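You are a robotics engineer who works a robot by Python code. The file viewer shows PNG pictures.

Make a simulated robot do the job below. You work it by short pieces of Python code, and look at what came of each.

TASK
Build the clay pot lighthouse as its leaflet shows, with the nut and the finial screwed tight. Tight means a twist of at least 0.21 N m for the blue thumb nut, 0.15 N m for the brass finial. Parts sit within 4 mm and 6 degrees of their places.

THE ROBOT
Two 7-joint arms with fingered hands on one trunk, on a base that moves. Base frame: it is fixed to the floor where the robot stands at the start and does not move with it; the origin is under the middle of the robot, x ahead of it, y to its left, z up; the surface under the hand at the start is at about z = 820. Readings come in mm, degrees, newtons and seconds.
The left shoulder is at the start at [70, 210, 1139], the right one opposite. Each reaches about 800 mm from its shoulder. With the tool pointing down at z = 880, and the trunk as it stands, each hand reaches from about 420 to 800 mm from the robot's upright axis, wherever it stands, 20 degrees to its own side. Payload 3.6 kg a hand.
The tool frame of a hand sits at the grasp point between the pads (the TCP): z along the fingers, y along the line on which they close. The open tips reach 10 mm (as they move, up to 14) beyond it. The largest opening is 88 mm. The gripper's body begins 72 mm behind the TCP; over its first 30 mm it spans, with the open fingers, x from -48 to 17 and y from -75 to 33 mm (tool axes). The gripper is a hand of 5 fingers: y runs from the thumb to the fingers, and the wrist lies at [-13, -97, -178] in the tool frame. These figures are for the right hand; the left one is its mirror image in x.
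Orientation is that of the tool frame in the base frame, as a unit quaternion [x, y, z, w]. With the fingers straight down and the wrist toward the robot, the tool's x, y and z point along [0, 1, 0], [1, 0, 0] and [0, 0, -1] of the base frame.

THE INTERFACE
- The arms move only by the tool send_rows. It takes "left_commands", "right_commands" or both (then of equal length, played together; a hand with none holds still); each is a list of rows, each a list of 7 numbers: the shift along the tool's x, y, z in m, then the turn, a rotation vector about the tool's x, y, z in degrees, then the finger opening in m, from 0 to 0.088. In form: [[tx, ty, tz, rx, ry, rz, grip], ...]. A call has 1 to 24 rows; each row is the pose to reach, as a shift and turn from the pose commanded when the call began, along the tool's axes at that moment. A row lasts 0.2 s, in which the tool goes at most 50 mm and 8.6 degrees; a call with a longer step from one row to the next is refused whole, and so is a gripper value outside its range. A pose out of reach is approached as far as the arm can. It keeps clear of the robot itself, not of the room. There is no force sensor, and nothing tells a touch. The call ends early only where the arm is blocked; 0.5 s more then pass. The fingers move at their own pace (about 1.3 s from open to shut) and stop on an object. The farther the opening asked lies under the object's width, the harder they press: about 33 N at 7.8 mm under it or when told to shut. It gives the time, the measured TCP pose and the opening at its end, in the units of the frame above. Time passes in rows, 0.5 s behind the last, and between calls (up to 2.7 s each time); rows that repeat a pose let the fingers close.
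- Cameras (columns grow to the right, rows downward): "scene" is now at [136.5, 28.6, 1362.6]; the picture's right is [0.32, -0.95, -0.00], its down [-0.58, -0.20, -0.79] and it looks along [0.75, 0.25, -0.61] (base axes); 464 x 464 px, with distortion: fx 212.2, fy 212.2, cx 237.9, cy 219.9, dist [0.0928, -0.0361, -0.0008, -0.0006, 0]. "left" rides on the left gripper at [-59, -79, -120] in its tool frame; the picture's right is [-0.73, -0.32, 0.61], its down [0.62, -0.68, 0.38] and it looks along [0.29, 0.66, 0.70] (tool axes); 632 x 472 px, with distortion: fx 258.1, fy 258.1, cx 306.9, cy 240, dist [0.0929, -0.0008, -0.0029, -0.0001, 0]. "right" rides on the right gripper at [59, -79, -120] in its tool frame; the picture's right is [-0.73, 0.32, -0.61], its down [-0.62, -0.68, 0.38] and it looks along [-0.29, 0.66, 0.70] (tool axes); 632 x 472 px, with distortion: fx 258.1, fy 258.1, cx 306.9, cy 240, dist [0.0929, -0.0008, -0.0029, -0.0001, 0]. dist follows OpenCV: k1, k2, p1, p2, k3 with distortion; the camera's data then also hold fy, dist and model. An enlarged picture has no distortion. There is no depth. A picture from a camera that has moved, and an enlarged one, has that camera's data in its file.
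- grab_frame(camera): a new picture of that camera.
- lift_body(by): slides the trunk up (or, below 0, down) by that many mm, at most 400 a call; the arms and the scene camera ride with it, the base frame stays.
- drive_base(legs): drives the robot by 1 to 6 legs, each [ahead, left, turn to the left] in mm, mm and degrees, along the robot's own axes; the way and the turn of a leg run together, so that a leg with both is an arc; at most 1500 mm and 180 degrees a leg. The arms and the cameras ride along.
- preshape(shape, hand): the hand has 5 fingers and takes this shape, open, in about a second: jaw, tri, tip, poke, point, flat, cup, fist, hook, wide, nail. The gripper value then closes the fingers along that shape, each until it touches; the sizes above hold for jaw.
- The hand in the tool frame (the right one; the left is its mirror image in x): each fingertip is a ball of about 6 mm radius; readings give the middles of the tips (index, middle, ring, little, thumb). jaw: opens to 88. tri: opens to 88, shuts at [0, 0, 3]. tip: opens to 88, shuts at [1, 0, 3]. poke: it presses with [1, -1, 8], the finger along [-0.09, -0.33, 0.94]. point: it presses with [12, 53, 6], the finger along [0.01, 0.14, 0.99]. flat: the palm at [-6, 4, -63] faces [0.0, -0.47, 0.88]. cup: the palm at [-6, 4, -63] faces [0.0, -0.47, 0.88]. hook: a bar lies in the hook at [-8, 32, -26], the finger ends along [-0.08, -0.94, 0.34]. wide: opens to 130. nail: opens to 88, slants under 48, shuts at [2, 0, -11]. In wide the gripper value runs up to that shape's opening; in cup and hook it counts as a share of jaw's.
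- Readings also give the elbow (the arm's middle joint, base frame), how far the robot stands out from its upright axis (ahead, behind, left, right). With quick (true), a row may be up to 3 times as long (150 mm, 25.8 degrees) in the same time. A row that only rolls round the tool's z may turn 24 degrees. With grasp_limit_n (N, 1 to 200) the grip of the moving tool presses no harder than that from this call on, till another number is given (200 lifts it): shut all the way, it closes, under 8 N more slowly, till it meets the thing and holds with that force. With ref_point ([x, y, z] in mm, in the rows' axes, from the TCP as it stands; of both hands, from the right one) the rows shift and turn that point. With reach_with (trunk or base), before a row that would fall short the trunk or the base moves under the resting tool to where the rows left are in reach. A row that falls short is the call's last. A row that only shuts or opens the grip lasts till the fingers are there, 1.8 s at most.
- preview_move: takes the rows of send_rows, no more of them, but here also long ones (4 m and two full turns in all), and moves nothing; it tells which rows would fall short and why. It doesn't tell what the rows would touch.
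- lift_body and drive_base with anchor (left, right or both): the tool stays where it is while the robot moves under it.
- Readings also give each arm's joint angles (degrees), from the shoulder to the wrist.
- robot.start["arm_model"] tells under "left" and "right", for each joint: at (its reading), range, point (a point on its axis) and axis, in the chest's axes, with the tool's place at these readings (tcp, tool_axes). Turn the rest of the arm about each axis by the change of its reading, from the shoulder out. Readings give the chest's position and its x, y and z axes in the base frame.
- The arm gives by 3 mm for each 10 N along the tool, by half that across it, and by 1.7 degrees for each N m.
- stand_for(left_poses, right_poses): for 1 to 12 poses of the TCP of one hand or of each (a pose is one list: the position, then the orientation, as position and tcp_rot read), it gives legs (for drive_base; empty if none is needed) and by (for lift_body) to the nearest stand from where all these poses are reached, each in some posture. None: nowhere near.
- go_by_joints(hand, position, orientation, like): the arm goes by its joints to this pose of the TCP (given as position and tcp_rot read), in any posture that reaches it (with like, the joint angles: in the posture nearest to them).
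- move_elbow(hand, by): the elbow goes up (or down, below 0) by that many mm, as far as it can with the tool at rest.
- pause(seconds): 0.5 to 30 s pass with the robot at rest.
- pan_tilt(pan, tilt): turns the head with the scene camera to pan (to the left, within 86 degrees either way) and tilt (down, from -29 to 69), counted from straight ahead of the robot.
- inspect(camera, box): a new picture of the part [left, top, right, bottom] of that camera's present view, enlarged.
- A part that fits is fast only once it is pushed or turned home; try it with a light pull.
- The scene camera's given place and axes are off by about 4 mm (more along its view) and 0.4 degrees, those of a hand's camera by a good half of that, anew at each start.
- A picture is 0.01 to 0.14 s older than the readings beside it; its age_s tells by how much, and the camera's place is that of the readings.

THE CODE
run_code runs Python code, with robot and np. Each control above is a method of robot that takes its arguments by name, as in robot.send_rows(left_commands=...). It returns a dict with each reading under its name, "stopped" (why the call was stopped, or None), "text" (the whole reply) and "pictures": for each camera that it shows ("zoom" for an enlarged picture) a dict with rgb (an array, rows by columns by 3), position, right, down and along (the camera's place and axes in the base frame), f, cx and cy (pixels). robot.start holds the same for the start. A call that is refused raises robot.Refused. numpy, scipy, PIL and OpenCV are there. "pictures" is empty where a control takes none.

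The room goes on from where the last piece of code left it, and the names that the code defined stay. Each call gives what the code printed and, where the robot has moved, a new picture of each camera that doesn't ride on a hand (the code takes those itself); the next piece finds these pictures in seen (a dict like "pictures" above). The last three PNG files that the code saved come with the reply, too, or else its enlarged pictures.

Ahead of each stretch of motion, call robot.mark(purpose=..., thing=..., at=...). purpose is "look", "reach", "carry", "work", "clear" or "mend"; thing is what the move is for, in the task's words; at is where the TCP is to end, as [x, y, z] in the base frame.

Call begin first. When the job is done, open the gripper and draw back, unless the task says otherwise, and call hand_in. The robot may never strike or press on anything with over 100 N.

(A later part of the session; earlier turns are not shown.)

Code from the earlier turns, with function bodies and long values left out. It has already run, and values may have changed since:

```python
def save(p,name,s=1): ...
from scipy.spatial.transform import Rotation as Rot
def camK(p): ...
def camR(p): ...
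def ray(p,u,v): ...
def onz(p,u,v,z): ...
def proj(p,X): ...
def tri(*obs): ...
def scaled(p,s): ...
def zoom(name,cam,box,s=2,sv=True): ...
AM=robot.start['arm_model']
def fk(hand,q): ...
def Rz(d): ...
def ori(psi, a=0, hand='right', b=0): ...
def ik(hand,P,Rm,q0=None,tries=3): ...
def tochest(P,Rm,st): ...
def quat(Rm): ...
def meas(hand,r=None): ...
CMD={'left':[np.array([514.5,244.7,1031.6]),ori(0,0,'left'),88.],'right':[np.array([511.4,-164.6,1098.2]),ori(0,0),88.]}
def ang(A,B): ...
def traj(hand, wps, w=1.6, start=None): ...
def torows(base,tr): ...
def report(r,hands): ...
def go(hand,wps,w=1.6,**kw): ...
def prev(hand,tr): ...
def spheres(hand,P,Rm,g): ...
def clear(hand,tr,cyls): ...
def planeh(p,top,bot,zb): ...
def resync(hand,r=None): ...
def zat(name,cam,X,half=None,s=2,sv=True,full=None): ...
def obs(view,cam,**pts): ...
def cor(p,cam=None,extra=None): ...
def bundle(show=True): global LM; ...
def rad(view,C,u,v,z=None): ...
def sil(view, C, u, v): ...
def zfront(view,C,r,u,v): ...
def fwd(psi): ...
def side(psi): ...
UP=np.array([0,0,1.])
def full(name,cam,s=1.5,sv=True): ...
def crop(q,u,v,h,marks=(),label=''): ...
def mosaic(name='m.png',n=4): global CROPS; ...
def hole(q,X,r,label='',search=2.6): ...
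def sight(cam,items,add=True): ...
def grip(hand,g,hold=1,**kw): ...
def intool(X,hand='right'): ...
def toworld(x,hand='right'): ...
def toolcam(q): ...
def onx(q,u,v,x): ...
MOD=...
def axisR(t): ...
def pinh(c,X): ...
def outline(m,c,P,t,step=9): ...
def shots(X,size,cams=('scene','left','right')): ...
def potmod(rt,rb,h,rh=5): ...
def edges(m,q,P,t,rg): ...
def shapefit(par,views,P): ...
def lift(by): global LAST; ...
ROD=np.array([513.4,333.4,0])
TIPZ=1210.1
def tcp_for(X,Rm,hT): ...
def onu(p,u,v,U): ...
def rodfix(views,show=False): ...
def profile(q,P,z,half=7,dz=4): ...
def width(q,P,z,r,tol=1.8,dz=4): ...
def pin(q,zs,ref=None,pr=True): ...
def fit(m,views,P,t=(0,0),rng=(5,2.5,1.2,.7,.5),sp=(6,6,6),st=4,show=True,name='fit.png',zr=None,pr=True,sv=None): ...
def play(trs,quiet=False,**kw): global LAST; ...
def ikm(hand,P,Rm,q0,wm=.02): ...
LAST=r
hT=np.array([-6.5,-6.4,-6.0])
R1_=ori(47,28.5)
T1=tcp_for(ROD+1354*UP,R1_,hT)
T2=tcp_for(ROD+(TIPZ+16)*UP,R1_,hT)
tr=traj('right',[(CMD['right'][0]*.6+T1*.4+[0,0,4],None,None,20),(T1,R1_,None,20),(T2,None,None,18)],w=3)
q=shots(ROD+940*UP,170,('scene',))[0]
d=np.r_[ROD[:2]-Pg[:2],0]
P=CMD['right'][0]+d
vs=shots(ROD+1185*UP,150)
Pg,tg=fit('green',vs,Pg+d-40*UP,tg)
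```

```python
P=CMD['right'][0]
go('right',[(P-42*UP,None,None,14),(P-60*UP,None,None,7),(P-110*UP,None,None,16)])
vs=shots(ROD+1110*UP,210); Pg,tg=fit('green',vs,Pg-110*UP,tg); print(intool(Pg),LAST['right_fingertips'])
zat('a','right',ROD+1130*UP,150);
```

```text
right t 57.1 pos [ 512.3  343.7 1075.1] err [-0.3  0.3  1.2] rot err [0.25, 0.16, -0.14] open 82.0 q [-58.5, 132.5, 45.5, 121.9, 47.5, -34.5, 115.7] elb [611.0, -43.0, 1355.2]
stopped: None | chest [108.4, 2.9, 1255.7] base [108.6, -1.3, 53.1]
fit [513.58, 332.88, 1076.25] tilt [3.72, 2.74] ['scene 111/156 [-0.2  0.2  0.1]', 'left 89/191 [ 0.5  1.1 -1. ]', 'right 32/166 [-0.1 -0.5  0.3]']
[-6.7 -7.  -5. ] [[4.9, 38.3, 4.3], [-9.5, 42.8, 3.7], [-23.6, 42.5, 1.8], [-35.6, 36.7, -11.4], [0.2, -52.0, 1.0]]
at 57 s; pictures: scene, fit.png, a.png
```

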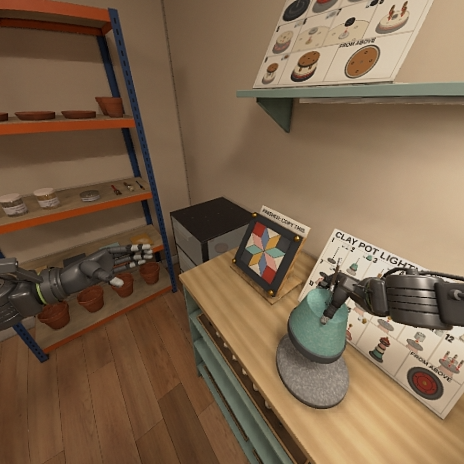

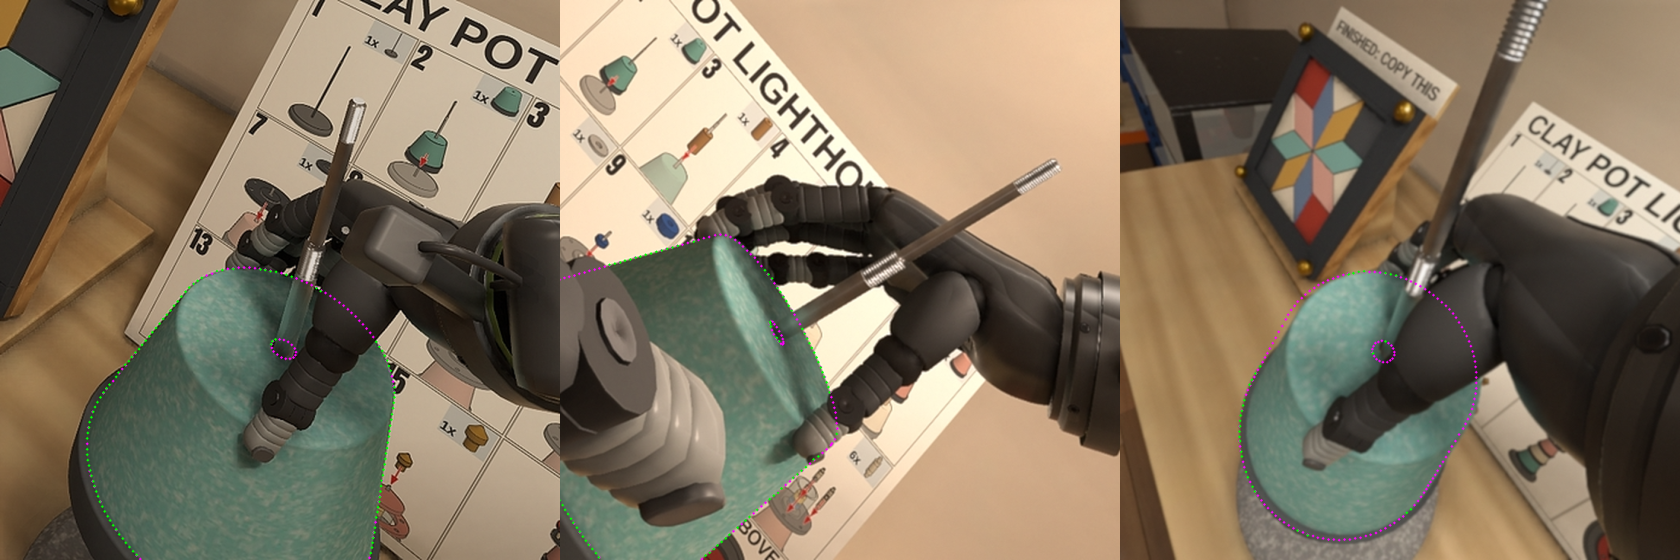

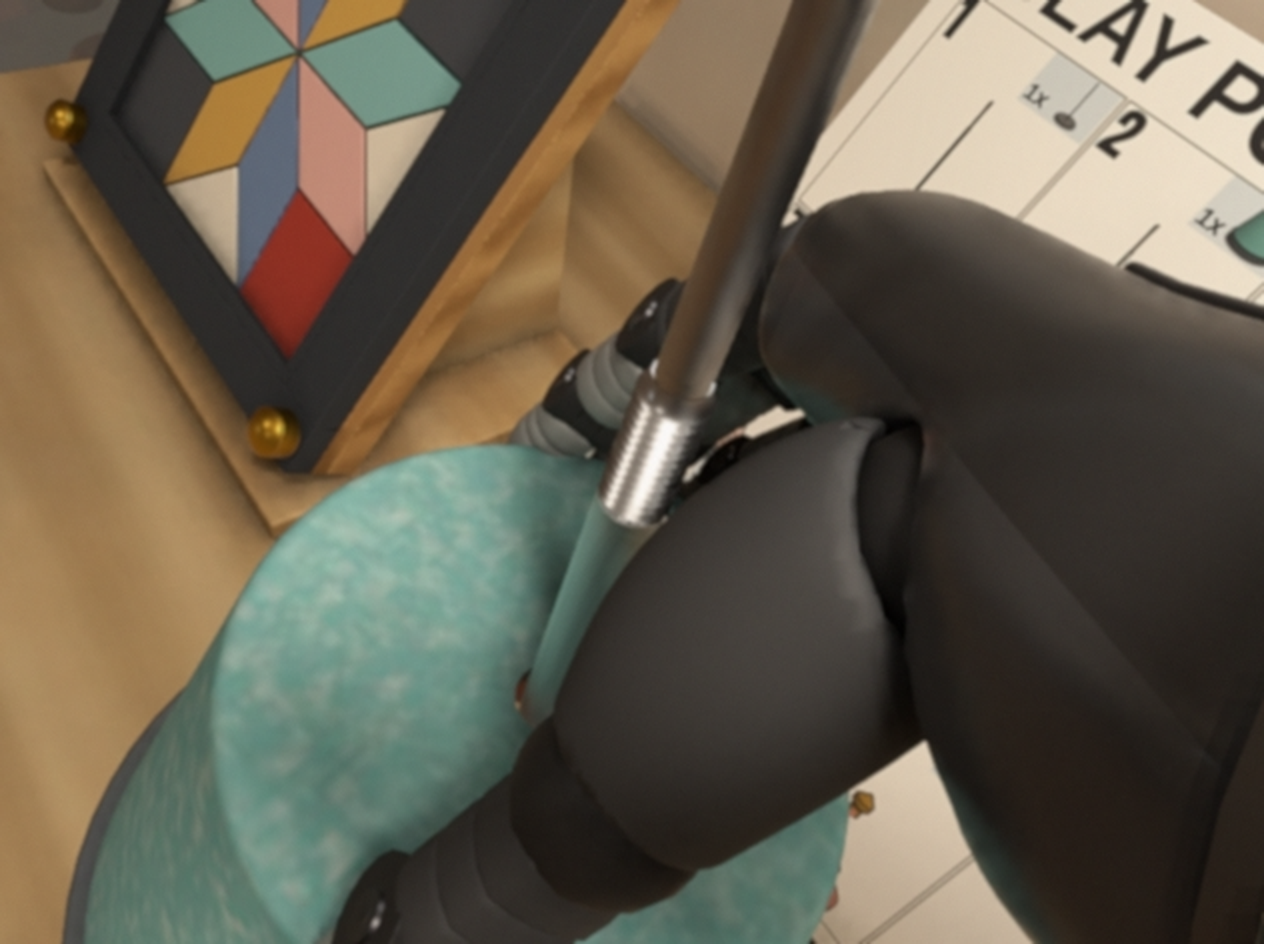

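```python
hT=intool(Pg); print('foot',LM['foot'])
lift(-70)
def level(Rm,t,k=1.): return Rot.from_rotvec(-k*np.array([t[0],t[1],0]),degrees=True).as_matrix()@Rm
Rn=level(CMD['right'][1],tg,.95); err=meas('right')[0]-CMD['right'][0]
T=tcp_for(ROD+974*UP,Rn,hT)-err
tr=traj('right',[(T,Rn,None,9,1.5)]); prev('right',tr); play({'right':tr})
vs=shots(ROD+930*UP,230); Pg,tg=fit('green',vs,ROD+974*UP,(0,0)); print(intool(Pg),LAST['right_fingertips'])
```

```text
foot [513.5 333.1 849. ]
dz [('left', array([ -1.8,  -0.7, -69.4])), ('right', array([  0. ,   0.8, -70.5]))]
right t 58.6 pos [ 512.3  344.5 1004.6] err [-0.3  1.1  0.7] rot err [0.27, -0.09, -0.19] open 82.0 q [-58.0, 132.7, 45.1, 122.0, 47.6, -34.3, 115.9] elb [607.0, -40.9, 1288.3]
stopped: None | chest [108.5, 1.9, 1187.1] base [108.6, -1.3, 53.1]
6 rows; every row is in reach
right fingertips at the last pose, as now bent (base frame): [[534.0, 376.0, 970.0], [548.0, 370.0, 963.0], [557.0, 360.0, 960.0], [565.0, 345.0, 967.0], [477.0, 306.0, 971.0]]
right t 60.2 pos [511.4 344.  972.8] err [-1.   1.   1.4] rot err [0.09, 0.04, -0.02] open 81.9 q [-61.9, 136.1, 44.5, 120.3, 44.9, -36.8, 117.2] elb [606.9, -21.2, 1279.4]
stopped: None | chest [108.6, 2.1, 1187.1] base [108.6, -1.3, 53.1]
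fit [514.6, 332.42, 974.2] tilt [0.89, 0.63] ['scene 157/202 [-1.8 -0.1  0.1]', 'left 116/205 [-0.7 -0.6 -0. ]', 'right 132/209 [ 0.9  0.3 -0. ]']
[-8.8 -6.3 -5.4] [[4.9, 38.3, 4.3], [-9.5, 42.8, 3.7], [-23.6, 42.5, 1.8], [-35.6, 36.7, -11.4], [0.2, -52.0, 1.0]]
at 60 s; pictures: scene, fit.png
```

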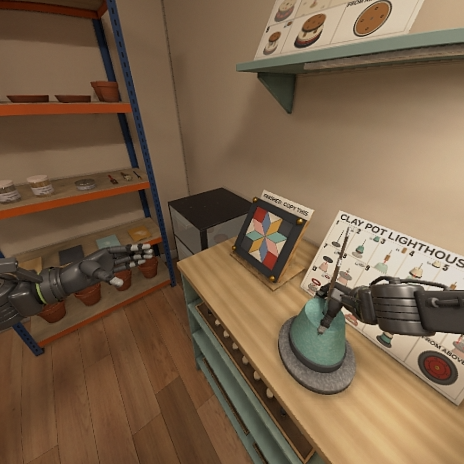

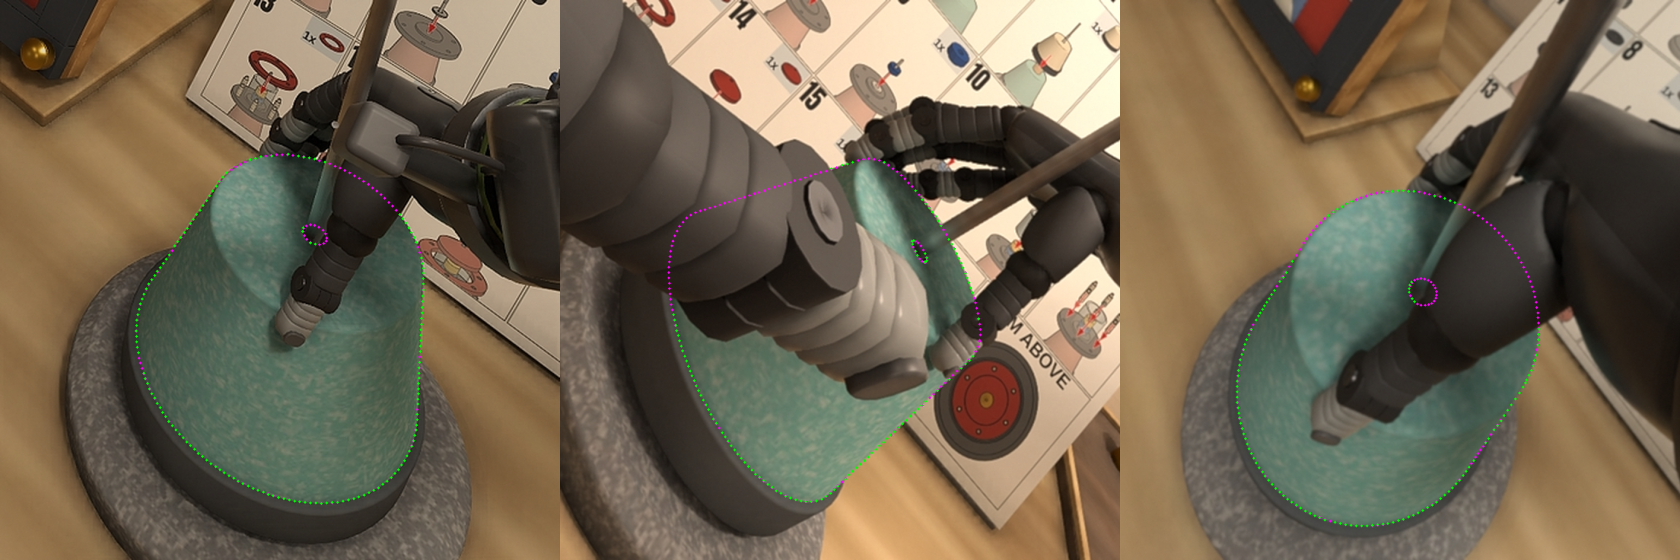

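```python
hT=intool(Pg); Rn=level(CMD['right'][1],tg,.8); Ph=CMD['right'][0]+CMD['right'][1]@hT
go('right',[(tcp_for(Ph-6.5*UP,Rn,hT),Rn,None,3,1)]); print(LAST['right_fingertips'])
vs=shots(ROD+930*UP,230); Pg,tg=fit('green',vs,ROD+969*UP,(0,0),show=False); print(intool(Pg))
robot.mark(purpose='clear',thing='green pot',at=list(CMD['right'][0]-90*fwd(47)+40*UP))
if Pg[2]<971:
    grip('right',118)
    P=CMD['right'][0]; tr=traj('right',[(P-30*fwd(47)+25*UP,None,None,20),(P-90*fwd(47)-40*side(47)+45*UP,None,None,35)]); prev('right',tr); play({'right':tr})
    vs=shots(ROD+930*UP,230); Pg,tg=fit('green',vs,ROD+969*UP,(0,0))
```

```text
right t 61.5 pos [512.4 344.2 966.8] err [-0.   1.2  2.1] rot err [0.08, -0.04, 0.06] open 81.8 q [-62.7, 136.7, 44.5, 119.9, 44.2, -37.3, 117.4] elb [605.4, -12.1, 1275.4]
stopped: None | chest [108.5, 2.1, 1187.2] base [108.6, -1.3, 53.1]
[[4.9, 38.3, 4.3], [-8.3, 43.5, 3.4], [-22.6, 42.5, 1.7], [-35.6, 36.7, -11.4], [0.2, -52.0, 1.0]]
fit [515.23, 332.89, 967.64] tilt [0.26, -0.28] ['scene 157/201 [-2.1 -0.2  0.9]', 'left 108/204 [-0.7 -0.9  0.7]', 'right 136/203 [ 1.   0.4 -0.6]']
[-8.7 -6.4 -4.6]
opening 117.5 tips [[4.6, 63.7, -7.2], [-9.2, 64.9, -6.0], [-23.7, 64.5, -9.4], [-37.5, 61.1, -26.8], [-0.6, -66.0, -7.8]] pos err [-0.5  1.3 -0.2]
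6 rows; every row is in reach
right fingertips at the last pose, as now bent (base frame): [[594.0, 301.0, 1017.0], [603.0, 293.0, 1011.0], [614.0, 284.0, 1008.0], [626.0, 267.0, 1019.0], [508.0, 203.0, 1018.0]]
right t 64.7 pos [ 550.4  254.  1010.7] err [-0.6  1.7  1. ] rot err [0.08, -0.04, 0.06] open 117.7 q [-40.2, 117.8, 28.7, 130.9, 57.1, -34.8, 96.4] elb [600.1, -138.4, 1289.7]
stopped: None | chest [108.3, 1.4, 1187.1] base [108.6, -1.3, 53.1]
fit [513.88, 333.41, 968.03] tilt [-0.08, -0.01] ['scene 179/201 [-0.6 -0.3  0.1]', 'left 139/204 [ 0.1 -0.5  0.3]', 'right 180/204 [ 0.2  0.3 -0.2]']
at 65 s; pictures: scene, fit.png
```

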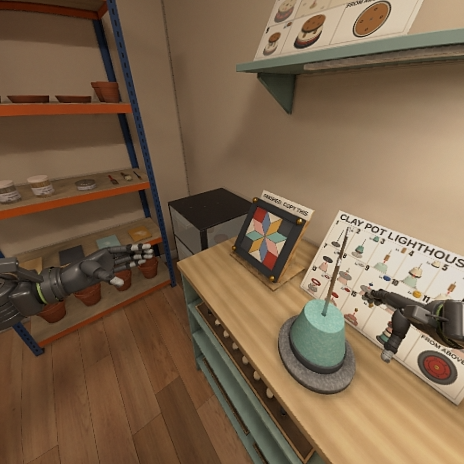

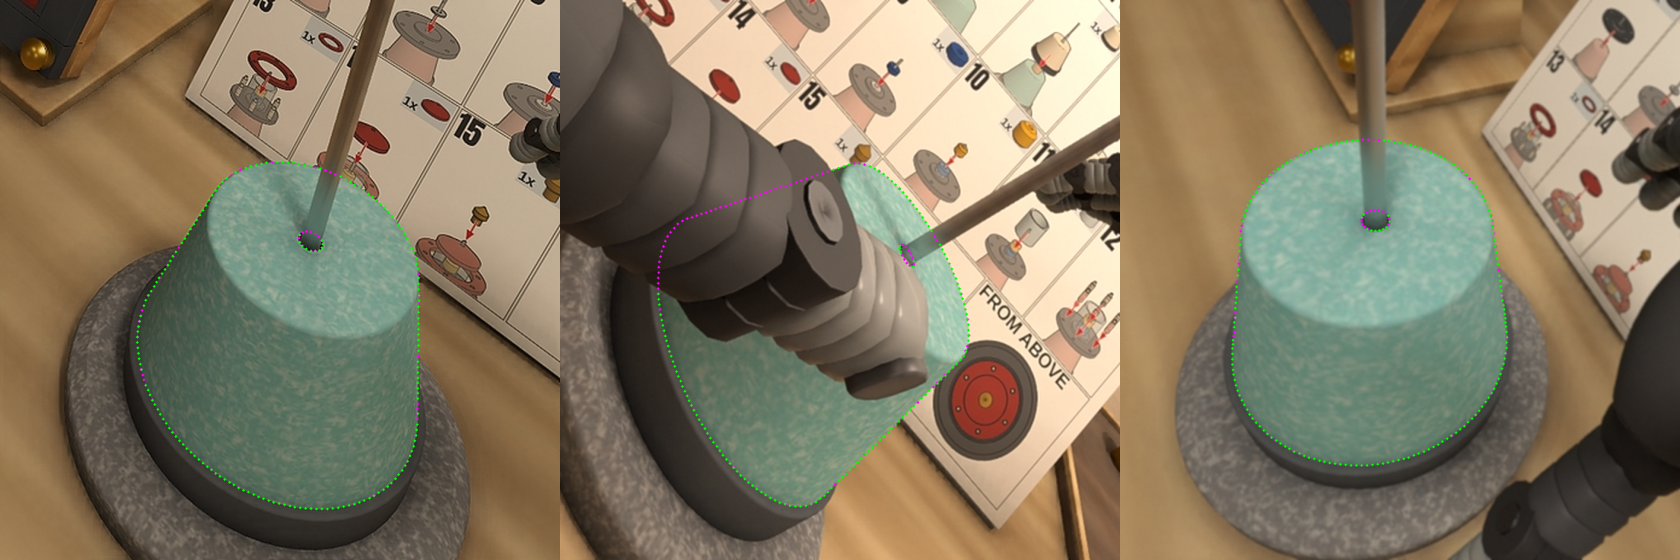

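```python
def emu(hand,q,tr,st,sub=4,lam=12.,start=None,W=None,log=False):
    m=AM[hand]; lo,hi=np.array(m['range']).T; q=np.array(q,float); out=[]; p0,R0,_,_=fk(hand,q)
    Ps,Rs=tochest(*(start or CMD[hand])[:2],st); dP=p0-Ps; dR=R0@Rs.T; pp,RR=p0,R0
    for P,Rm,g in tr:
        P,Rm=tochest(P,Rm,st); P=P+dP; Rm=dR@Rm; rv=Rot.from_matrix(Rm@RR.T).as_rotvec(); qa=q.copy()
        for k in range(1,sub+1):
            Pt=pp+(P-pp)*k/sub; Rt=Rot.from_rotvec(rv*k/sub).as_matrix()@RR
            for it in range(4):
                p,R,pts,ax=fk(hand,q); e=np.r_[Pt-p,Rot.from_matrix(Rt@R.T).as_rotvec()*250]; J=np.vstack([np.cross(ax,p-pts).T,ax.T*250]); free=np.ones(7,bool)
                for _ in range(3):
                    Jf=J*free; dq=np.degrees(Jf.T@np.linalg.solve(Jf@Jf.T+lam**2*np.eye(6),e)); bad=((q+dq>hi)|(q+dq<lo))&free
                    if not bad.any(): break
                    free&=~bad
                q=np.clip(q+dq,lo,hi)
        pp,RR=P,Rm; p,R,pts,_=fk(hand,q); out.append((q.copy(),np.linalg.norm(p-P),np.abs(q-qa).max(),Rz(st[2])@pts[3]+[st[0],st[1],st[3]]))
    if log:
        for o in out[::log]+out[-1:]: print('  ',o[0].round(),'err %.0f step %.0f'%o[1:3],o[3].round())
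    return out
def stand(): return (*LAST['robot x, y, heading'],LAST['chest position'][2])
s0=[np.array([511.4,-164.6,1098.2]),ori(0,0),88]
print(emu('right',[116,50.2,-95,115,77.8,-81,66.1],traj('right',[((680,-490,1060),ori(-60,45),None)],start=s0),(0,0,0,1139),start=s0)[-1][0],'real [102.6 65.5 -101.6 72.3 65.7 -41.9 95.1]')
s0=[np.array([514.5,244.7,1031.6]),ori(0,0,'left'),88]
print(emu('left',[88.8,64,-74.6,118.7,66.4,-80.9,54.4],traj('left',[((420,240,1050),ori(8,25,'left'),None),((385,300,1070),ori(18,55,'left'),None),((380,430,1080),ori(33,90,'left'),None)],start=s0),(0,0,0,1139),start=s0)[-1][0],'real [121.5 132.2 -115.2 120.4 144.6 -30.5 19.6]')
s0=[np.array([795.9,-482.1,1068.8]),ori(-60,30),70]
emu('right',[108.3,113.9,-106.5,93.7,50.9,-55.2,90.8],traj('right',[((730,-250,1230),ori(-25,30),None,38),((650,110,1350),ori(25,30),None,38),((510,341,1343),ori(55,30),None,30)],w=3,start=s0),(138.2,-23.9,29.8,1257),start=s0,log=2);
```

```text
[ 98.8  65.8 -95.8  72.6  64.1 -43.7  94.3] real [102.6 65.5 -101.6 72.3 65.7 -41.9 95.1]
[ 122.1  132.3 -115.7  120.3  144.3  -30.2   19.7] real [121.5 132.2 -115.2 120.4 144.6 -30.5 19.6]
   [ 108.  114. -106.   95.   51.  -56.   90.] err 0 step 1 [ 365. -472. 1218.]
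   [ 108.  116. -101.  102.   54.  -60.   86.] err 0 step 4 [ 357. -474. 1218.]
   [109. 116. -95. 111.  59. -67.  82.] err 0 step 4 [ 357. -474. 1220.]
   [111. 113. -89. 118.  66. -73.  79.] err 0 step 3 [ 372. -471. 1225.]
   [113. 107. -84. 121.  72. -79.  78.] err 0 step 3 [ 400. -464. 1236.]
   [112.  99. -80. 123.  78. -81.  79.] err 0 step 4 [ 435. -451. 1254.]
   [ 97.  90. -62. 123.  82. -81.  80.] err 1 step 12 [ 474. -428. 1274.]
   [121.  79. -84. 120.  86. -80.  80.] err 0 step 6 [ 513. -392. 1305.]
   [120.  67. -84. 114.  90. -77.  78.] err 0 step 6 [ 544. -347. 1335.]
   [120.  55. -83. 107.  94. -74.  74.] err 0 step 6 [ 566. -294. 1359.]
   [119.  46. -82. 102.  96. -72.  72.] err 0 step 4 [ 577. -247. 1374.]
   [117.  38. -81.  98.  96. -69.  70.] err 0 step 4 [ 581. -204. 1382.]
   [116.  29. -81.  93.  97. -67.  67.] err 0 step 5 [ 580. -156. 1387.]
   [115.  19. -80.  85.  99. -65.  62.] err 0 step 5 [ 571. -105. 1388.]
   [114.  13. -79.  78. 100. -64.  57.] err 0 step 3 [ 561.  -70. 1387.]
   [114.  12. -79.  77. 101. -64.  56.] err 0 step 1 [ 559.  -65. 1387.]
at 65 s; pictures: none, as the robot has not moved
```

```python
q0=LAST['right_joint angles']; st=stand(); print(st)
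def emudrive(hand,q,pose,st0,st1,n=12,log=3):
    tr=[]
    for k in range(1,n+1):
        s=np.array(st0)+(np.array(st1)-st0)*k/n; P,Rm=tochest(pose[0],pose[1],s); tr.append((Rz(st0[2])@P+[st0[0],st0[1],st0[3]],Rz(st0[2])@Rm,0))
    return emu(hand,q,tr,st0,start=pose,log=log)
for tgt,ps,a in [((690,-190,1000),-20,40),((760,-260,1000),-30,40)]:
    tr=traj('right',[((600,100,1020),None,None),(tgt,ori(ps,a),None)]); print(tgt); o=emu('right',q0,tr,st,log=3)
    print(' drive'); o2=emudrive('right',o[-1][0],tr[-1],st,(138,-24,30,st[3]))
```

```text
(108.6, -1.3, 53.1, 1187.1)
(690, -190, 1000)
   [-37. 115.  26. 132.  59. -35.  93.] err 0 step 4 [ 599. -155. 1283.]
   [-23.  64.  35. 136.  73. -72.  45.] err 0 step 16 [ 529. -263. 1067.]
   [-34.  42.  60. 139.  73. -81.  37.] err 0 step 7 [ 432. -292. 1002.]
   [-38.  27.  74. 137.  71. -81.  37.] err 0 step 4 [ 357. -294.  976.]
   [-38.  20.  84. 131.  67. -78.  41.] err 0 step 3 [ 321. -286.  964.]
   [-37.  18.  86. 128.  64. -78.  44.] err 0 step 1 [ 316. -283.  961.]
 drive
   [-36.  20.  83. 129.  63. -78.  45.] err 0 step 3 [ 324. -282.  960.]
   [-33.  23.  74. 132.  59. -78.  50.] err 0 step 3 [ 350. -276.  957.]
   [-30.  28.  64. 134.  55. -78.  54.] err 0 step 3 [ 379. -268.  956.]
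   [-25.  32.  54. 136.  50. -77.  59.] err 0 step 4 [ 410. -256.  956.]
   [-22.  35.  46. 136.  48. -77.  62.] err 0 step 4 [ 431. -246.  958.]
(760, -260, 1000)
   [-37. 115.  26. 132.  59. -35.  93.] err 0 step 4 [ 599. -155. 1283.]
   [-23.  63.  36. 136.  74. -73.  44.] err 0 step 16 [ 526. -264. 1064.]
   [-34.  42.  61. 136.  74. -81.  35.] err 0 step 7 [ 432. -293. 1003.]
   [-37.  30.  75. 130.  71. -80.  34.] err 0 step 4 [ 373. -296.  981.]
   [-36.  27.  84. 120.  64. -77.  38.] err 0 step 4 [ 357. -293.  974.]
   [-35.  28.  87. 111.  57. -75.  44.] err 0 step 2 [ 366. -292.  975.]
   [-35.  28.  87. 111.  57. -75.  44.] err 0 step 2 [ 366. -292.  975.]
 drive
   [-34.  29.  85. 112.  57. -75.  45.] err 0 step 3 [ 373. -289.  974.]
   [-31.  32.  75. 116.  54. -74.  50.] err 0 step 3 [ 395. -280.  972.]
   [-27.  35.  66. 118.  51. -74.  55.] err 0 step 3 [ 420. -270.  973.]
   [-23.  39.  55. 120.  48. -73.  60.] err 0 step 4 [ 446. -257.  976.]
   [-19.  42.  47. 121.  46. -73.  64.] err 0 step 4 [ 465. -247.  979.]
at 65 s; pictures: none, as the robot has not moved
```

```python
TZ=827.5
def cy(n,r,top): return (LM[n][0],LM[n][1],r,820,top)
OB={'cream':cy('cream',47,922),'creamlow':cy('cream',58,870),'pink':cy('pink',42,918),'pinklow':cy('pink',51,865),'sp_near':cy('sp_near',16,891),'sp_far':cy('sp_far',16,891),'ring':(724,-67,63,820,847),'glass':(669,-399,33,820,886),'gal':cy('gal',62,856),'roof':cy('roof',39,850),'lamp':cy('lamp',13,849),'nut':cy('nut',15,841),'peg':cy('peg',4,842),'finial':cy('finial',13,862),'rod':(513.4,333.4,4,820,1210),'tower':(513.4,333.4,50,820,968)}
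for i in range(1,7): OB['p%d'%i]=cy('p%d'%i,7,870)
def leafclear(tr,hand='right'):
    n=Rz(11)@np.array([1.,0,0]); m=1e9; w=1e9
    for P,Rm,g in tr:
        c,rr=spheres(hand,P,Rm,g); u=c@n; v=c@(Rz(11)@np.array([0,1.,0])); du=(712+(np.clip(c[:,2],820,1110)-820)*.27)-u; dv=np.maximum(-40-v,v-390); dz=c[:,2]-1110
        m=min(m,(np.linalg.norm(np.maximum(np.c_[du,dv,dz],0),axis=1)-rr).min()); w=min(w,(962-u-rr).min())
    return round(m),round(w)
def check(tr,skip=(),hand='right',lim=30):
    c=clear(hand,tr,{k:v for k,v in OB.items() if k not in skip}); print('near:',{k:v for k,v in c.items() if v<lim},'leaflet/wall',leafclear(tr,hand),'floor',round(min((spheres(hand,*t)[0][:,2]-spheres(hand,*t)[1]).min() for t in tr)-TZ))
st1=(138,-24,30,st[3]); Pc,Rc=tochest(*CMD['right'][:2],st); s1_=[Rz(30)@Pc+[138,-24,st[3]],Rz(30)@Rc,88]; print(s1_[0])
psi=-30; G=LM['sp_near']*[1,1,0]+[0,0,868]+1.5*fwd(psi)
tr=traj('right',[(G+70*UP-25*fwd(psi),ori(psi,40),60),(G,None,56,18)],start=s1_); check(tr); o=emu('right',q0,tr,st1,start=s1_,log=2)
print('carry'); tr2=traj('right',[(G+80*UP,None,None,25),((640,60,1180),ori(10,40),None),(ROD+1270*UP,ori(45,40),None),(ROD+1010*UP,None,None)],start=list(tr[-1])); o=emu('right',o[-1][0],tr2,st1,start=tr[-1],log=2)
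```

```text
[ 644.4   35.7 1009.7]
near: {'cream': 14, 'creamlow': 6, 'sp_near': 11} leaflet/wall (81, 253) floor 19
   [-40. 115.  28. 132.  55. -36.  98.] err 0 step 3 [ 533. -354. 1280.]
   [-34.  95.  22. 136.  46. -46.  98.] err 0 step 12 [ 491. -416. 1202.]
   [-37.  70.  29. 138.  40. -56.  89.] err 0 step 11 [ 417. -444. 1098.]
   [-42.  56.  36. 136.  35. -57.  88.] err 0 step 6 [ 356. -445. 1054.]
   [-43.  48.  37. 133.  30. -55.  91.] err 0 step 3 [ 320. -437. 1030.]
   [-40.  46.  30. 129.  24. -52.  93.] err 0 step 4 [ 321. -428. 1016.]
   [-36.  44.  24. 125.  19. -49.  93.] err 0 step 3 [ 324. -417. 1001.]
   [-35.  44.  23. 124.  18. -49.  93.] err 0 step 1 [ 325. -415.  998.]
carry
   [-36.  45.  24. 125.  19. -50.  94.] err 0 step 1 [ 327. -417. 1001.]
   [-37.  48.  30. 130.  25. -56.  94.] err 0 step 4 [ 337. -428. 1018.]
   [-36.  54.  35. 136.  34. -63.  94.] err 0 step 4 [ 364. -435. 1039.]
   [-28.  66.  33. 140.  44. -67.  97.] err 0 step 6 [ 418. -437. 1078.]
   [-19.  85.  28. 140.  56. -63. 105.] err 0 step 11 [ 471. -429. 1164.]
   [-19. 106.  32. 136.  69. -50. 109.] err 0 step 10 [ 494. -397. 1274.]
   [-23. 121.  41. 129.  83. -41. 104.] err 0 step 7 [ 504. -348. 1341.]
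   [-29. 134.  49. 122.  92. -34. 100.] err 0 step 6 [ 514. -286. 1380.]
   [-36. 146.  58. 111. 103. -32.  90.] err 0 step 6 [ 524. -221. 1395.]
   [-56. 147.  84. 105.  96. -43.  84.] err 28 step 4 [ 571. -182. 1336.]
   [-56. 147.  84. 109.  94. -43.  86.] err 68 step 4 [ 571. -182. 1336.]
   [-56. 147.  67. 114.  80. -24.  97.] err 65 step 19 [ 575. -182. 1329.]
   [-56. 147.  56. 119.  56. -18. 117.] err 90 step 13 [ 577. -183. 1324.]
   [-56. 147.  51. 121.  39. -16. 131.] err 111 step 5 [ 579. -184. 1321.]
   [-56. 147.  51. 121.  39. -16. 131.] err 111 step 5 [ 579. -184. 1321.]
at 65 s; pictures: none, as the robot has not moved
```

```python
for zc in (1300,1390):
    st1=(138,-24,30,zc); s1_=[Rz(30)@Pc+[138,-24,zc],Rz(30)@Rc,88]; print('zc',zc,s1_[0])
    tr=traj('right',[(G+70*UP-25*fwd(psi),ori(psi,40),60),(G,None,56,18)],start=s1_); o=emu('right',q0,tr,st1,start=s1_,log=3)
    print('carry'); tr2=traj('right',[(G+60*UP,None,None,25),((690,60,1010),ori(0,40),None),((580,240,1270),ori(35,40),None),(ROD+1270*UP,ori(45,40),None),(ROD+1010*UP,None,None)],start=list(tr[-1])); o=emu('right',o[-1][0],tr2,st1,start=tr[-1],log=3)
```

```text
zc 1300 [ 644.4   35.7 1122.6]
   [-41. 115.  28. 132.  53. -36.  99.] err 0 step 4 [ 534. -354. 1390.]
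   [-45.  87.  22. 134.  29. -44. 106.] err 0 step 10 [ 470. -430. 1279.]
   [-48.  64.  19. 127.  13. -41. 110.] err 0 step 7 [ 377. -452. 1195.]
   [-41.  51.  13. 116.   4. -36. 114.] err 0 step 3 [ 337. -434. 1141.]
   [-31.  46.   4. 107.  -2. -33. 113.] err 0 step 3 [ 341. -408. 1105.]
   [-30.  46.   3. 106.  -2. -33. 113.] err 0 step 1 [ 341. -405. 1102.]
carry
   [-31.  47.   4. 107.  -1. -34. 113.] err 0 step 2 [ 342. -409. 1106.]
   [-34.  54.   7. 118.   6. -41. 113.] err 0 step 3 [ 363. -427. 1137.]
   [-11.  57. -12. 123.  13. -49. 104.] err 0 step 9 [ 425. -395. 1126.]
   [ 14.  50. -27. 122.  24. -58.  90.] err 0 step 7 [ 479. -330. 1103.]
   [ 33.  44. -32. 126.  38. -71.  82.] err 0 step 7 [ 529. -272. 1118.]
   [ 55.  34. -39. 120.  51. -80.  78.] err 0 step 8 [ 578. -194. 1166.]
   [ 70.  21. -47. 108.  59. -80.  75.] err 0 step 6 [ 593. -112. 1221.]
   [ 67.  13. -53. 102.  54. -73.  72.] err 0 step 4 [ 573.  -70. 1199.]
   [ 54.  16. -60. 102.  45. -61.  69.] err 0 step 5 [ 551. -100. 1136.]
   [ 46.  17. -64.  95.  40. -50.  65.] err 0 step 2 [ 529. -114. 1101.]
   [ 46.  17. -64.  95.  40. -50.  65.] err 0 step 2 [ 529. -114. 1101.]
zc 1390 [ 644.4   35.7 1212.6]
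   [-42. 115.  28. 132.  53. -36.  99.] err 0 step 4 [ 536. -352. 1480.]
   [-56.  96.  26. 132.  20. -40. 117.] err 0 step 11 [ 497. -411. 1393.]
   [-66. 100.  12. 121. -20. -42. 168.] err 0 step 23 [ 508. -402. 1388.]
   [-15.  74. -39. 103. -30. -38. 172.] err 0 step 6 [ 443. -426. 1288.]
   [-10.  63. -40.  91. -34. -34. 169.] err 0 step 4 [ 430. -404. 1232.]
   [ -8.  59. -41.  86. -37. -32. 169.] err 0 step 1 [ 426. -391. 1212.]
carry
   [ -8.  60. -41.  88. -35. -33. 168.] err 0 step 2 [ 429. -395. 1219.]
   [ -7.  69. -42. 102. -25. -38. 161.] err 0 step 5 [ 447. -412. 1262.]
   [  9.  64. -50. 109. -10. -39. 137.] err 0 step 8 [ 472. -383. 1242.]
   [ 27.  57. -59. 111.   7. -41. 116.] err 0 step 6 [ 508. -334. 1229.]
   [ 42.  55. -63. 120.  26. -49. 101.] err 0 step 7 [ 544. -304. 1253.]
   [ 58.  46. -63. 120.  45. -58.  89.] err 0 step 6 [ 580. -245. 1281.]
   [ 70.  31. -64. 112.  56. -62.  81.] err 0 step 6 [ 597. -158. 1306.]
   [ 67.  20. -70. 103.  51. -57.  78.] err 0 step 4 [ 581. -103. 1282.]
   [ 55.  20. -75.  95.  41. -43.  75.] err 0 step 5 [ 555. -115. 1226.]
   [ 48.  17. -79.  83.  37. -32.  71.] err 0 step 2 [ 531. -112. 1194.]
   [ 48.  17. -79.  83.  37. -32.  71.] err 0 step 2 [ 531. -112. 1194.]
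at 65 s; pictures: none, as the robot has not moved
```

```python
robot.mark(purpose='reach',thing='first spacer',at=list(G))
lift(113)
r=robot.drive_base(legs=[[-8,-37,-23]]); LAST=r; resync('right'); resync('left'); report(r,['right','left'])
r=robot.preshape(shape='tri',hand='right'); LAST=r; CMD['right'][2]=88; print(r['right_fingertips'],r['right_opening'])
st=stand()
Pl,Rl,_=CMD['left']; camL=Pl+Rl@np.array([-60,-79.4,-121]); ax=Rz(-28)@np.array([0,1.,0]); Q=Rot.from_rotvec(ax*28,degrees=True).as_matrix()
Pl2=camL+Q@(Pl-camL)+[10,-10,0]; Rl2=Q@Rl; print(Pl,Pl2,camL)
trl=traj('left',[(Pl2,Rl2,None,20,4)]); emu('left',LAST['left_joint angles'],trl,st,log=3); prev('left',trl)
tr=traj('right',[(G+70*UP-25*fwd(psi),ori(psi,40),60)]); o=emu('right',LAST['right_joint angles'],tr,st,log=3); prev('right',tr); check(tr)
```

```text
dz [('left', array([  0.4,   1.7, 112.9])), ('right', array([  1.4,  -1.4, 113.1]))]
right t 66.6 pos [ 551.8  252.6 1123.8] err [0.8 0.3 1.1] rot err [0.1, 0.07, -0.04] open 117.7 q [-40.2, 117.7, 29.0, 130.8, 57.8, -35.0, 95.7] elb [601.0, -138.3, 1399.8]
stopped: None | chest [109.1, 1.7, 1297.2] base [108.6, -1.3, 53.1]
right t 68.4 pos [ 631.6   27.1 1123.2] err [0. 0. 0.] rot err [0.0, 0.0, 0.0] open 117.7 q [-40.1, 117.7, 29.0, 130.8, 57.9, -35.1, 95.8] elb [524.1, -354.2, 1399.7]
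left t 68.4 pos [ 365.6  421.3 1245. ] err [0. 0. 0.] rot err [0.0, 0.0, 0.0] open 87.6 q [138.2, 106.6, -141.8, 118.8, 164.4, -32.1, 3.2] elb [-93.1, 429.7, 1229.0]
stopped: None | chest [127.9, -31.2, 1297.9] base [121.8, -33.9, 29.7]
[[6.6, 49.0, 2.3], [-8.1, 50.3, 3.0], [-21.6, -5.1, -43.5], [-31.1, -6.9, -45.1], [0.3, -50.9, 1.0]] 87.7
[ 365.6  421.3 1245. ] [ 336.   432.3 1184.1] [ 233.   480.  1304.4]
   [ 137.  106. -140.  119.  163.  -32.    5.] err 0 step 2 [ -99.  427. 1234.]
   [ 125.  106. -128.  119.  148.  -35.   18.] err 0 step 5 [-107.  424. 1250.]
   [ 118.  105. -119.  120.  133.  -40.   30.] err 0 step 5 [-111.  424. 1261.]
   [ 116.  105. -117.  120.  128.  -42.   34.] err 0 step 1 [-111.  424. 1264.]
9 rows; every row is in reach
left fingertips at the last pose, as now bent (base frame): [[378.0, 457.0, 1176.0], [373.0, 460.0, 1163.0], [366.0, 465.0, 1152.0], [352.0, 480.0, 1147.0], [297.0, 402.0, 1195.0]]
   [-41. 115.  28. 132.  54. -36.  98.] err 0 step 4 [ 516. -365. 1390.]
   [-46.  92.  23. 134.  30. -43. 108.] err 0 step 8 [ 465. -433. 1293.]
   [-47.  72.  17. 127.  12. -41. 117.] err 0 step 6 [ 393. -461. 1220.]
   [-43.  60.  13. 117.   4. -38. 123.] err 0 step 2 [ 347. -457. 1171.]
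   [-43.  60.  13. 117.   4. -38. 123.] err 0 step 2 [ 347. -457. 1171.]
10 rows; every row is in reach
right fingertips at the last pose, as now bent (base frame): [[748.0, -226.0, 940.0], [744.0, -236.0, 930.0], [676.0, -244.0, 956.0], [670.0, -250.0, 952.0], [659.0, -181.0, 937.0]]
near: {'cream': 21} leaflet/wall (120, 267) floor 89
at 69 s; pictures: scene
```

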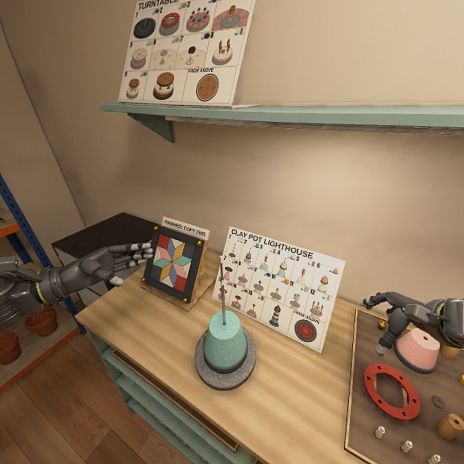

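```python
play({'right':tr,'left':trl})
sight('right',dict(sp_near=4.8,washer=4.6,lamp=3.3,pink=5,sp_far=4.8,A=4.6,B=4.6)); mosaic()
full('a','right'); full('b','left');
```

```text
right t 72.4 pos [ 702.8 -206.2  938.1] err [1.2 0.9 0.1] rot err [0.07, 0.08, 0.04] open 59.5 q [-41.6, 58.0, 13.0, 117.2, 4.6, -39.0, 119.6] elb [350.8, -451.8, 1162.7]
left t 72.4 pos [ 336.5  431.2 1184.7] err [ 0.5 -1.1  0.6] rot err [0.09, 0.02, 0.23] open 87.6 q [114.4, 104.6, -115.8, 120.4, 127.9, -41.7, 34.1] elb [-106.3, 424.1, 1264.2]
stopped: None | chest [126.0, -33.3, 1298.6] base [121.8, -33.9, 29.7]
at 72 s; pictures: scene, m.png, a.png, b.png
```

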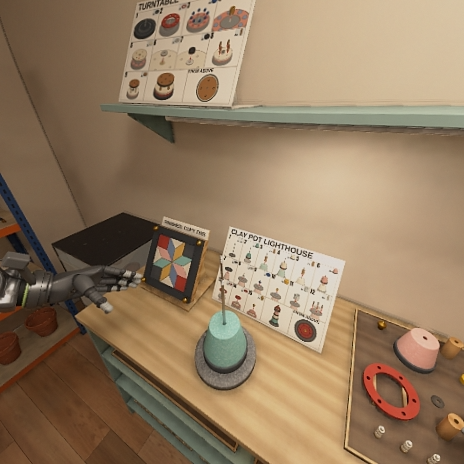

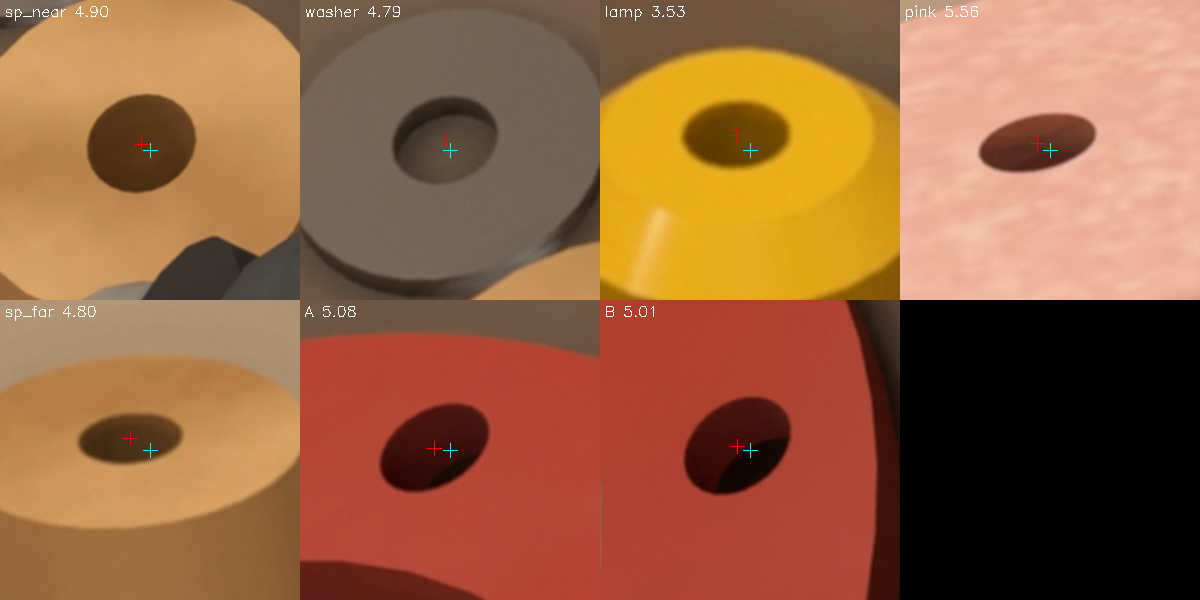

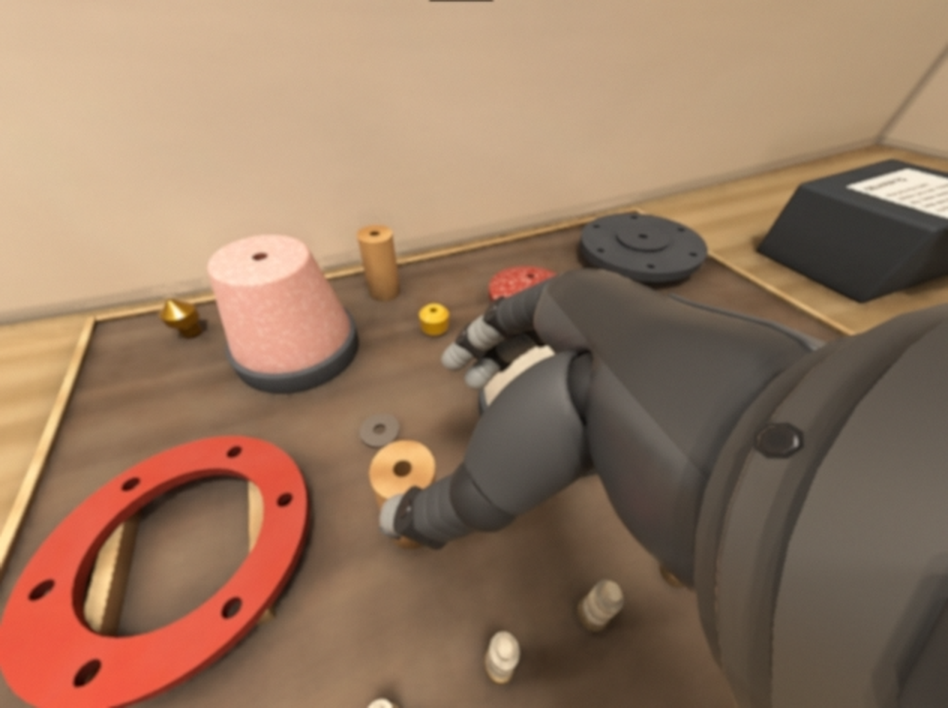

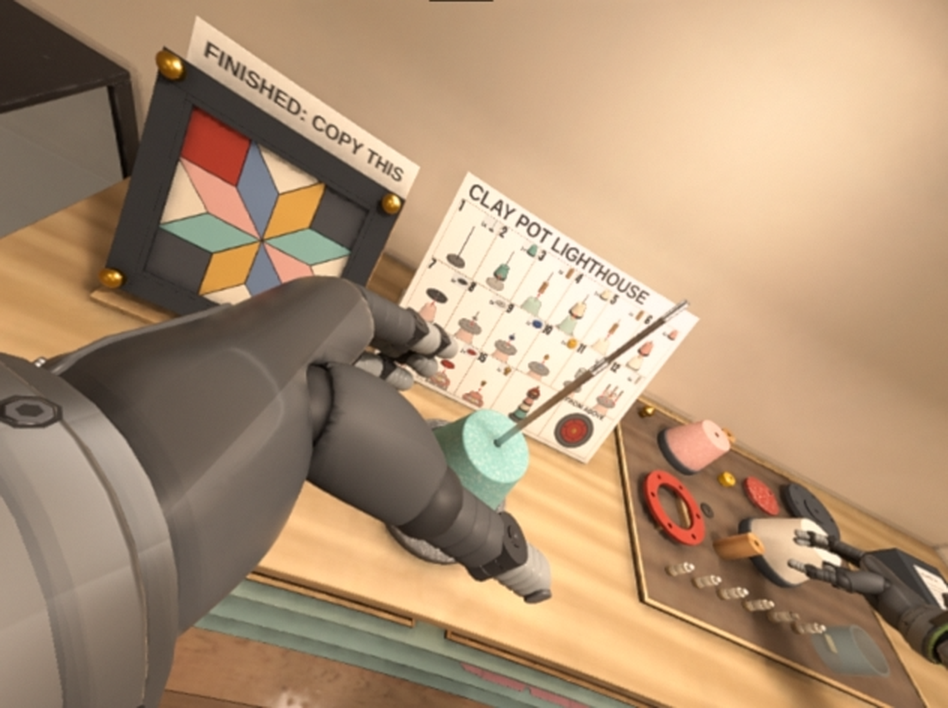

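```python
bundle(show=['sp_near','sp_far','washer','lamp','pink','cream','tip']);
print(LAST['right_fingertips'])
err=meas('right')[0]-CMD['right'][0]
G=LM['sp_near']*[1,1,0]+[0,0,868]+0.0*fwd(psi)+0.5*side(psi)
go('right',[(G-err+12*UP-3*fwd(psi),None,52,20),(G-err,None,50,12)])
s=sight('right',dict(sp_near=4.8)); mosaic(); bundle(show=['sp_near']); print(intool(LM['sp_near']),LAST['right_fingertips'])
q,uv=s['sp_near']; print(intool(onz(cor(q),*uv,LM['sp_near'][2])))
```

```text
rms px 0.46 worst [('finial', 'r1', [1.0, -2.0]), ('peg', 'h1', [-2.0, -1.0]), ('finial', 't2', [0.0, 1.0]), ('peg', 't1', [1.0, 1.0])]
scene [-3.18, 0.37, 4.91, 0.26, 0.0, 0.12] +- [1.47, 1.22, 1.56, 0.11, 0.12, 0.1]
left [0.61, -0.6, -0.5, 0.14, -0.07, -0.27] +- [1.48, 1.26, 1.25, 0.12, 0.12, 0.13]
right [1.85, 3.4, -2.53, 0.11, 0.2, 0.1] +- [0.86, 0.91, 1.55, 0.09, 0.1, 0.1]
cream [ 776.8 -302.2  922.5] +- [1.5 0.8 1.4]
lamp [ 886.2 -226.6  849.5] +- [1.8 0.9 1.5]
pink [ 880.3 -107.5  918.6] +- [1.6 0.9 1.4]
sp_far [ 951.7 -185.   891.9] +- [2.5 1.  1.8]
sp_near [ 712.8 -186.5  891.9] +- [1.3 0.8 1.4]
tip [ 513.2  333.  1210.7] +- [1.4 1.2 1.2]
washer [ 782.1 -170.1  830.2] +- [1.6 0.8 1.7]
[[7.0, 35.2, 3.6], [-6.4, 35.5, 3.5], [-21.5, -6.4, -47.1], [-30.0, -7.0, -51.9], [0.2, -35.9, 3.5]]
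right t 74.1 pos [ 711.8 -188.2  867.8] err [-0.3 -0.5 -0.1] rot err [0.03, -0.07, -0.01] open 49.1 q [-26.6, 49.5, -1.6, 104.3, -3.5, -34.1, 117.8] elb [351.0, -413.7, 1106.8]
stopped: None | chest [126.1, -33.1, 1298.4] base [121.9, -33.9, 29.7]
rms px 0.46 worst [('finial', 'r1', [1.0, -2.0]), ('peg', 'h1', [-2.0, -1.0]), ('finial', 't2', [0.0, 1.0]), ('peg', 't1', [1.0, 1.0])]
scene [-3.1, 0.39, 5.37, 0.26, -0.0, 0.12] +- [1.44, 1.22, 1.48, 0.11, 0.12, 0.1]
left [0.62, -0.52, -0.28, 0.13, -0.07, -0.28] +- [1.47, 1.25, 1.22, 0.12, 0.11, 0.13]
right [1.71, 3.52, -2.15, 0.11, 0.2, 0.1] +- [0.83, 0.85, 1.49, 0.09, 0.1, 0.09]
sp_near [ 713.  -186.7  891.7] +- [1.3 0.8 1.3]
[ 16.9   0.3 -17.1] [[6.8, 30.5, 3.2], [-7.1, 29.9, 4.6], [-21.5, -6.4, -47.1], [-31.2, -7.4, -51.9], [0.0, -30.6, 3.2]]
[ 16.7   0.5 -17.2]
at 74 s; pictures: scene, m.png
```

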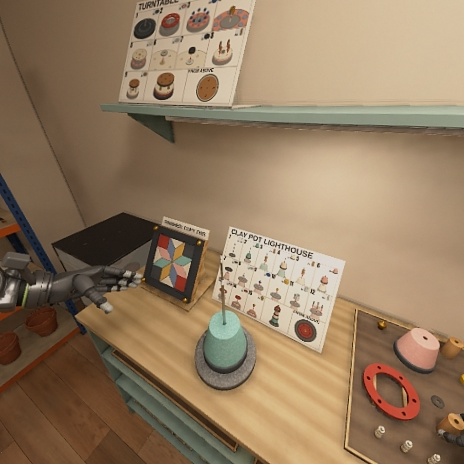

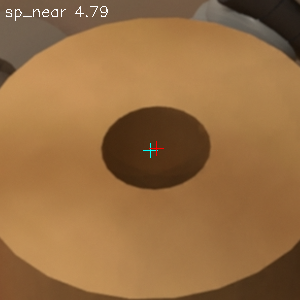

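```python
hT=intool(LM['sp_near'])
grip('right',0,grasp_limit_n=15)
robot.mark(purpose='carry',thing='first spacer',at=[513,333,1008])
go('right',[(CMD['right'][0]+50*UP,None,None,18)]); print(LAST['right_fingertips'])
MOD['spacer']=dict(pieces=[[(16,0),(16,-64)]],circ=[(4.8,0),(16,0)])
vs=shots(toworld(hT)-30*UP,100,('left','right')); Ps,ts=fit('spacer',vs,toworld(hT)); print(intool(Ps))
R1_=ori(45,40); T1=tcp_for(ROD+(TIPZ+64+14)*UP,R1_,intool(Ps))
tr=traj('right',[((690,60,1010),ori(0,40),None),((590,240,1262),ori(35,40),None),(T1,R1_,None,25)],w=2.5); o=emu('right',LAST['right_joint angles'],tr,stand(),log=3); check(tr,['sp_near']); prev('right',tr)
```

```text
opening 25.1 tips [[6.9, 17.0, 2.9], [-7.1, 18.9, 4.5], [-20.4, -6.1, -48.3], [-30.0, -7.0, -53.7], [0.8, -20.9, 2.7]] pos err [-0.3 -0.7 -0.1]
right t 77.2 pos [ 712.6 -187.9  917.6] err [ 0.5 -0.2 -0.3] rot err [-0.06, 0.17, -0.12] open 25.1 q [-32.0, 56.2, 4.2, 113.2, 2.5, -40.1, 118.9] elb [362.5, -435.0, 1136.9]
stopped: None | chest [126.7, -34.1, 1296.1] base [121.9, -33.9, 29.7]
[[6.9, 17.0, 2.9], [-8.0, 17.3, 3.7], [-20.7, -4.3, -54.8], [-31.4, -4.1, -58.7], [0.8, -20.9, 2.7]]
fit [710.13, -187.79, 942.7] tilt [3.22, -1.23] ['left 150/194 [ 0.2 -0.1  0.5]', 'right 289/409 [-0.1  0.  -0.1]']
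[ 15.2  -2.2 -20. ]
   [-31.  57.   3. 114.   3. -41. 118.] err 0 step 1 [ 359. -437. 1138.]
   [-14.  59. -11. 119.  10. -47. 110.] err 0 step 8 [ 405. -415. 1133.]
   [ 11.  52. -27. 119.  21. -55.  95.] err 0 step 8 [ 457. -355. 1107.]
   [ 30.  46. -34. 121.  34. -66.  84.] err 0 step 6 [ 505. -297. 1114.]
   [ 49.  35. -37. 118.  48. -77.  76.] err 0 step 6 [ 550. -220. 1145.]
   [ 66.  25. -42. 107.  58. -81.  72.] err 0 step 4 [ 575. -145. 1201.]
   [ 70.  15. -47. 101.  57. -80.  70.] err 0 step 3 [ 566.  -89. 1213.]
   [ 72.   9. -49.  96.  57. -78.  69.] err 0 step 1 [ 555.  -59. 1219.]
   [ 72.   9. -49.  96.  57. -78.  69.] err 0 step 1 [ 555.  -59. 1219.]
near: {} leaflet/wall (69, 241) floor 72
22 rows; every row is in reach
right fingertips at the last pose, as now bent (base frame): [[522.0, 352.0, 1266.0], [530.0, 344.0, 1256.0], [549.0, 295.0, 1292.0], [555.0, 287.0, 1289.0], [499.0, 321.0, 1263.0]]
at 77 s; pictures: scene, fit.png
```

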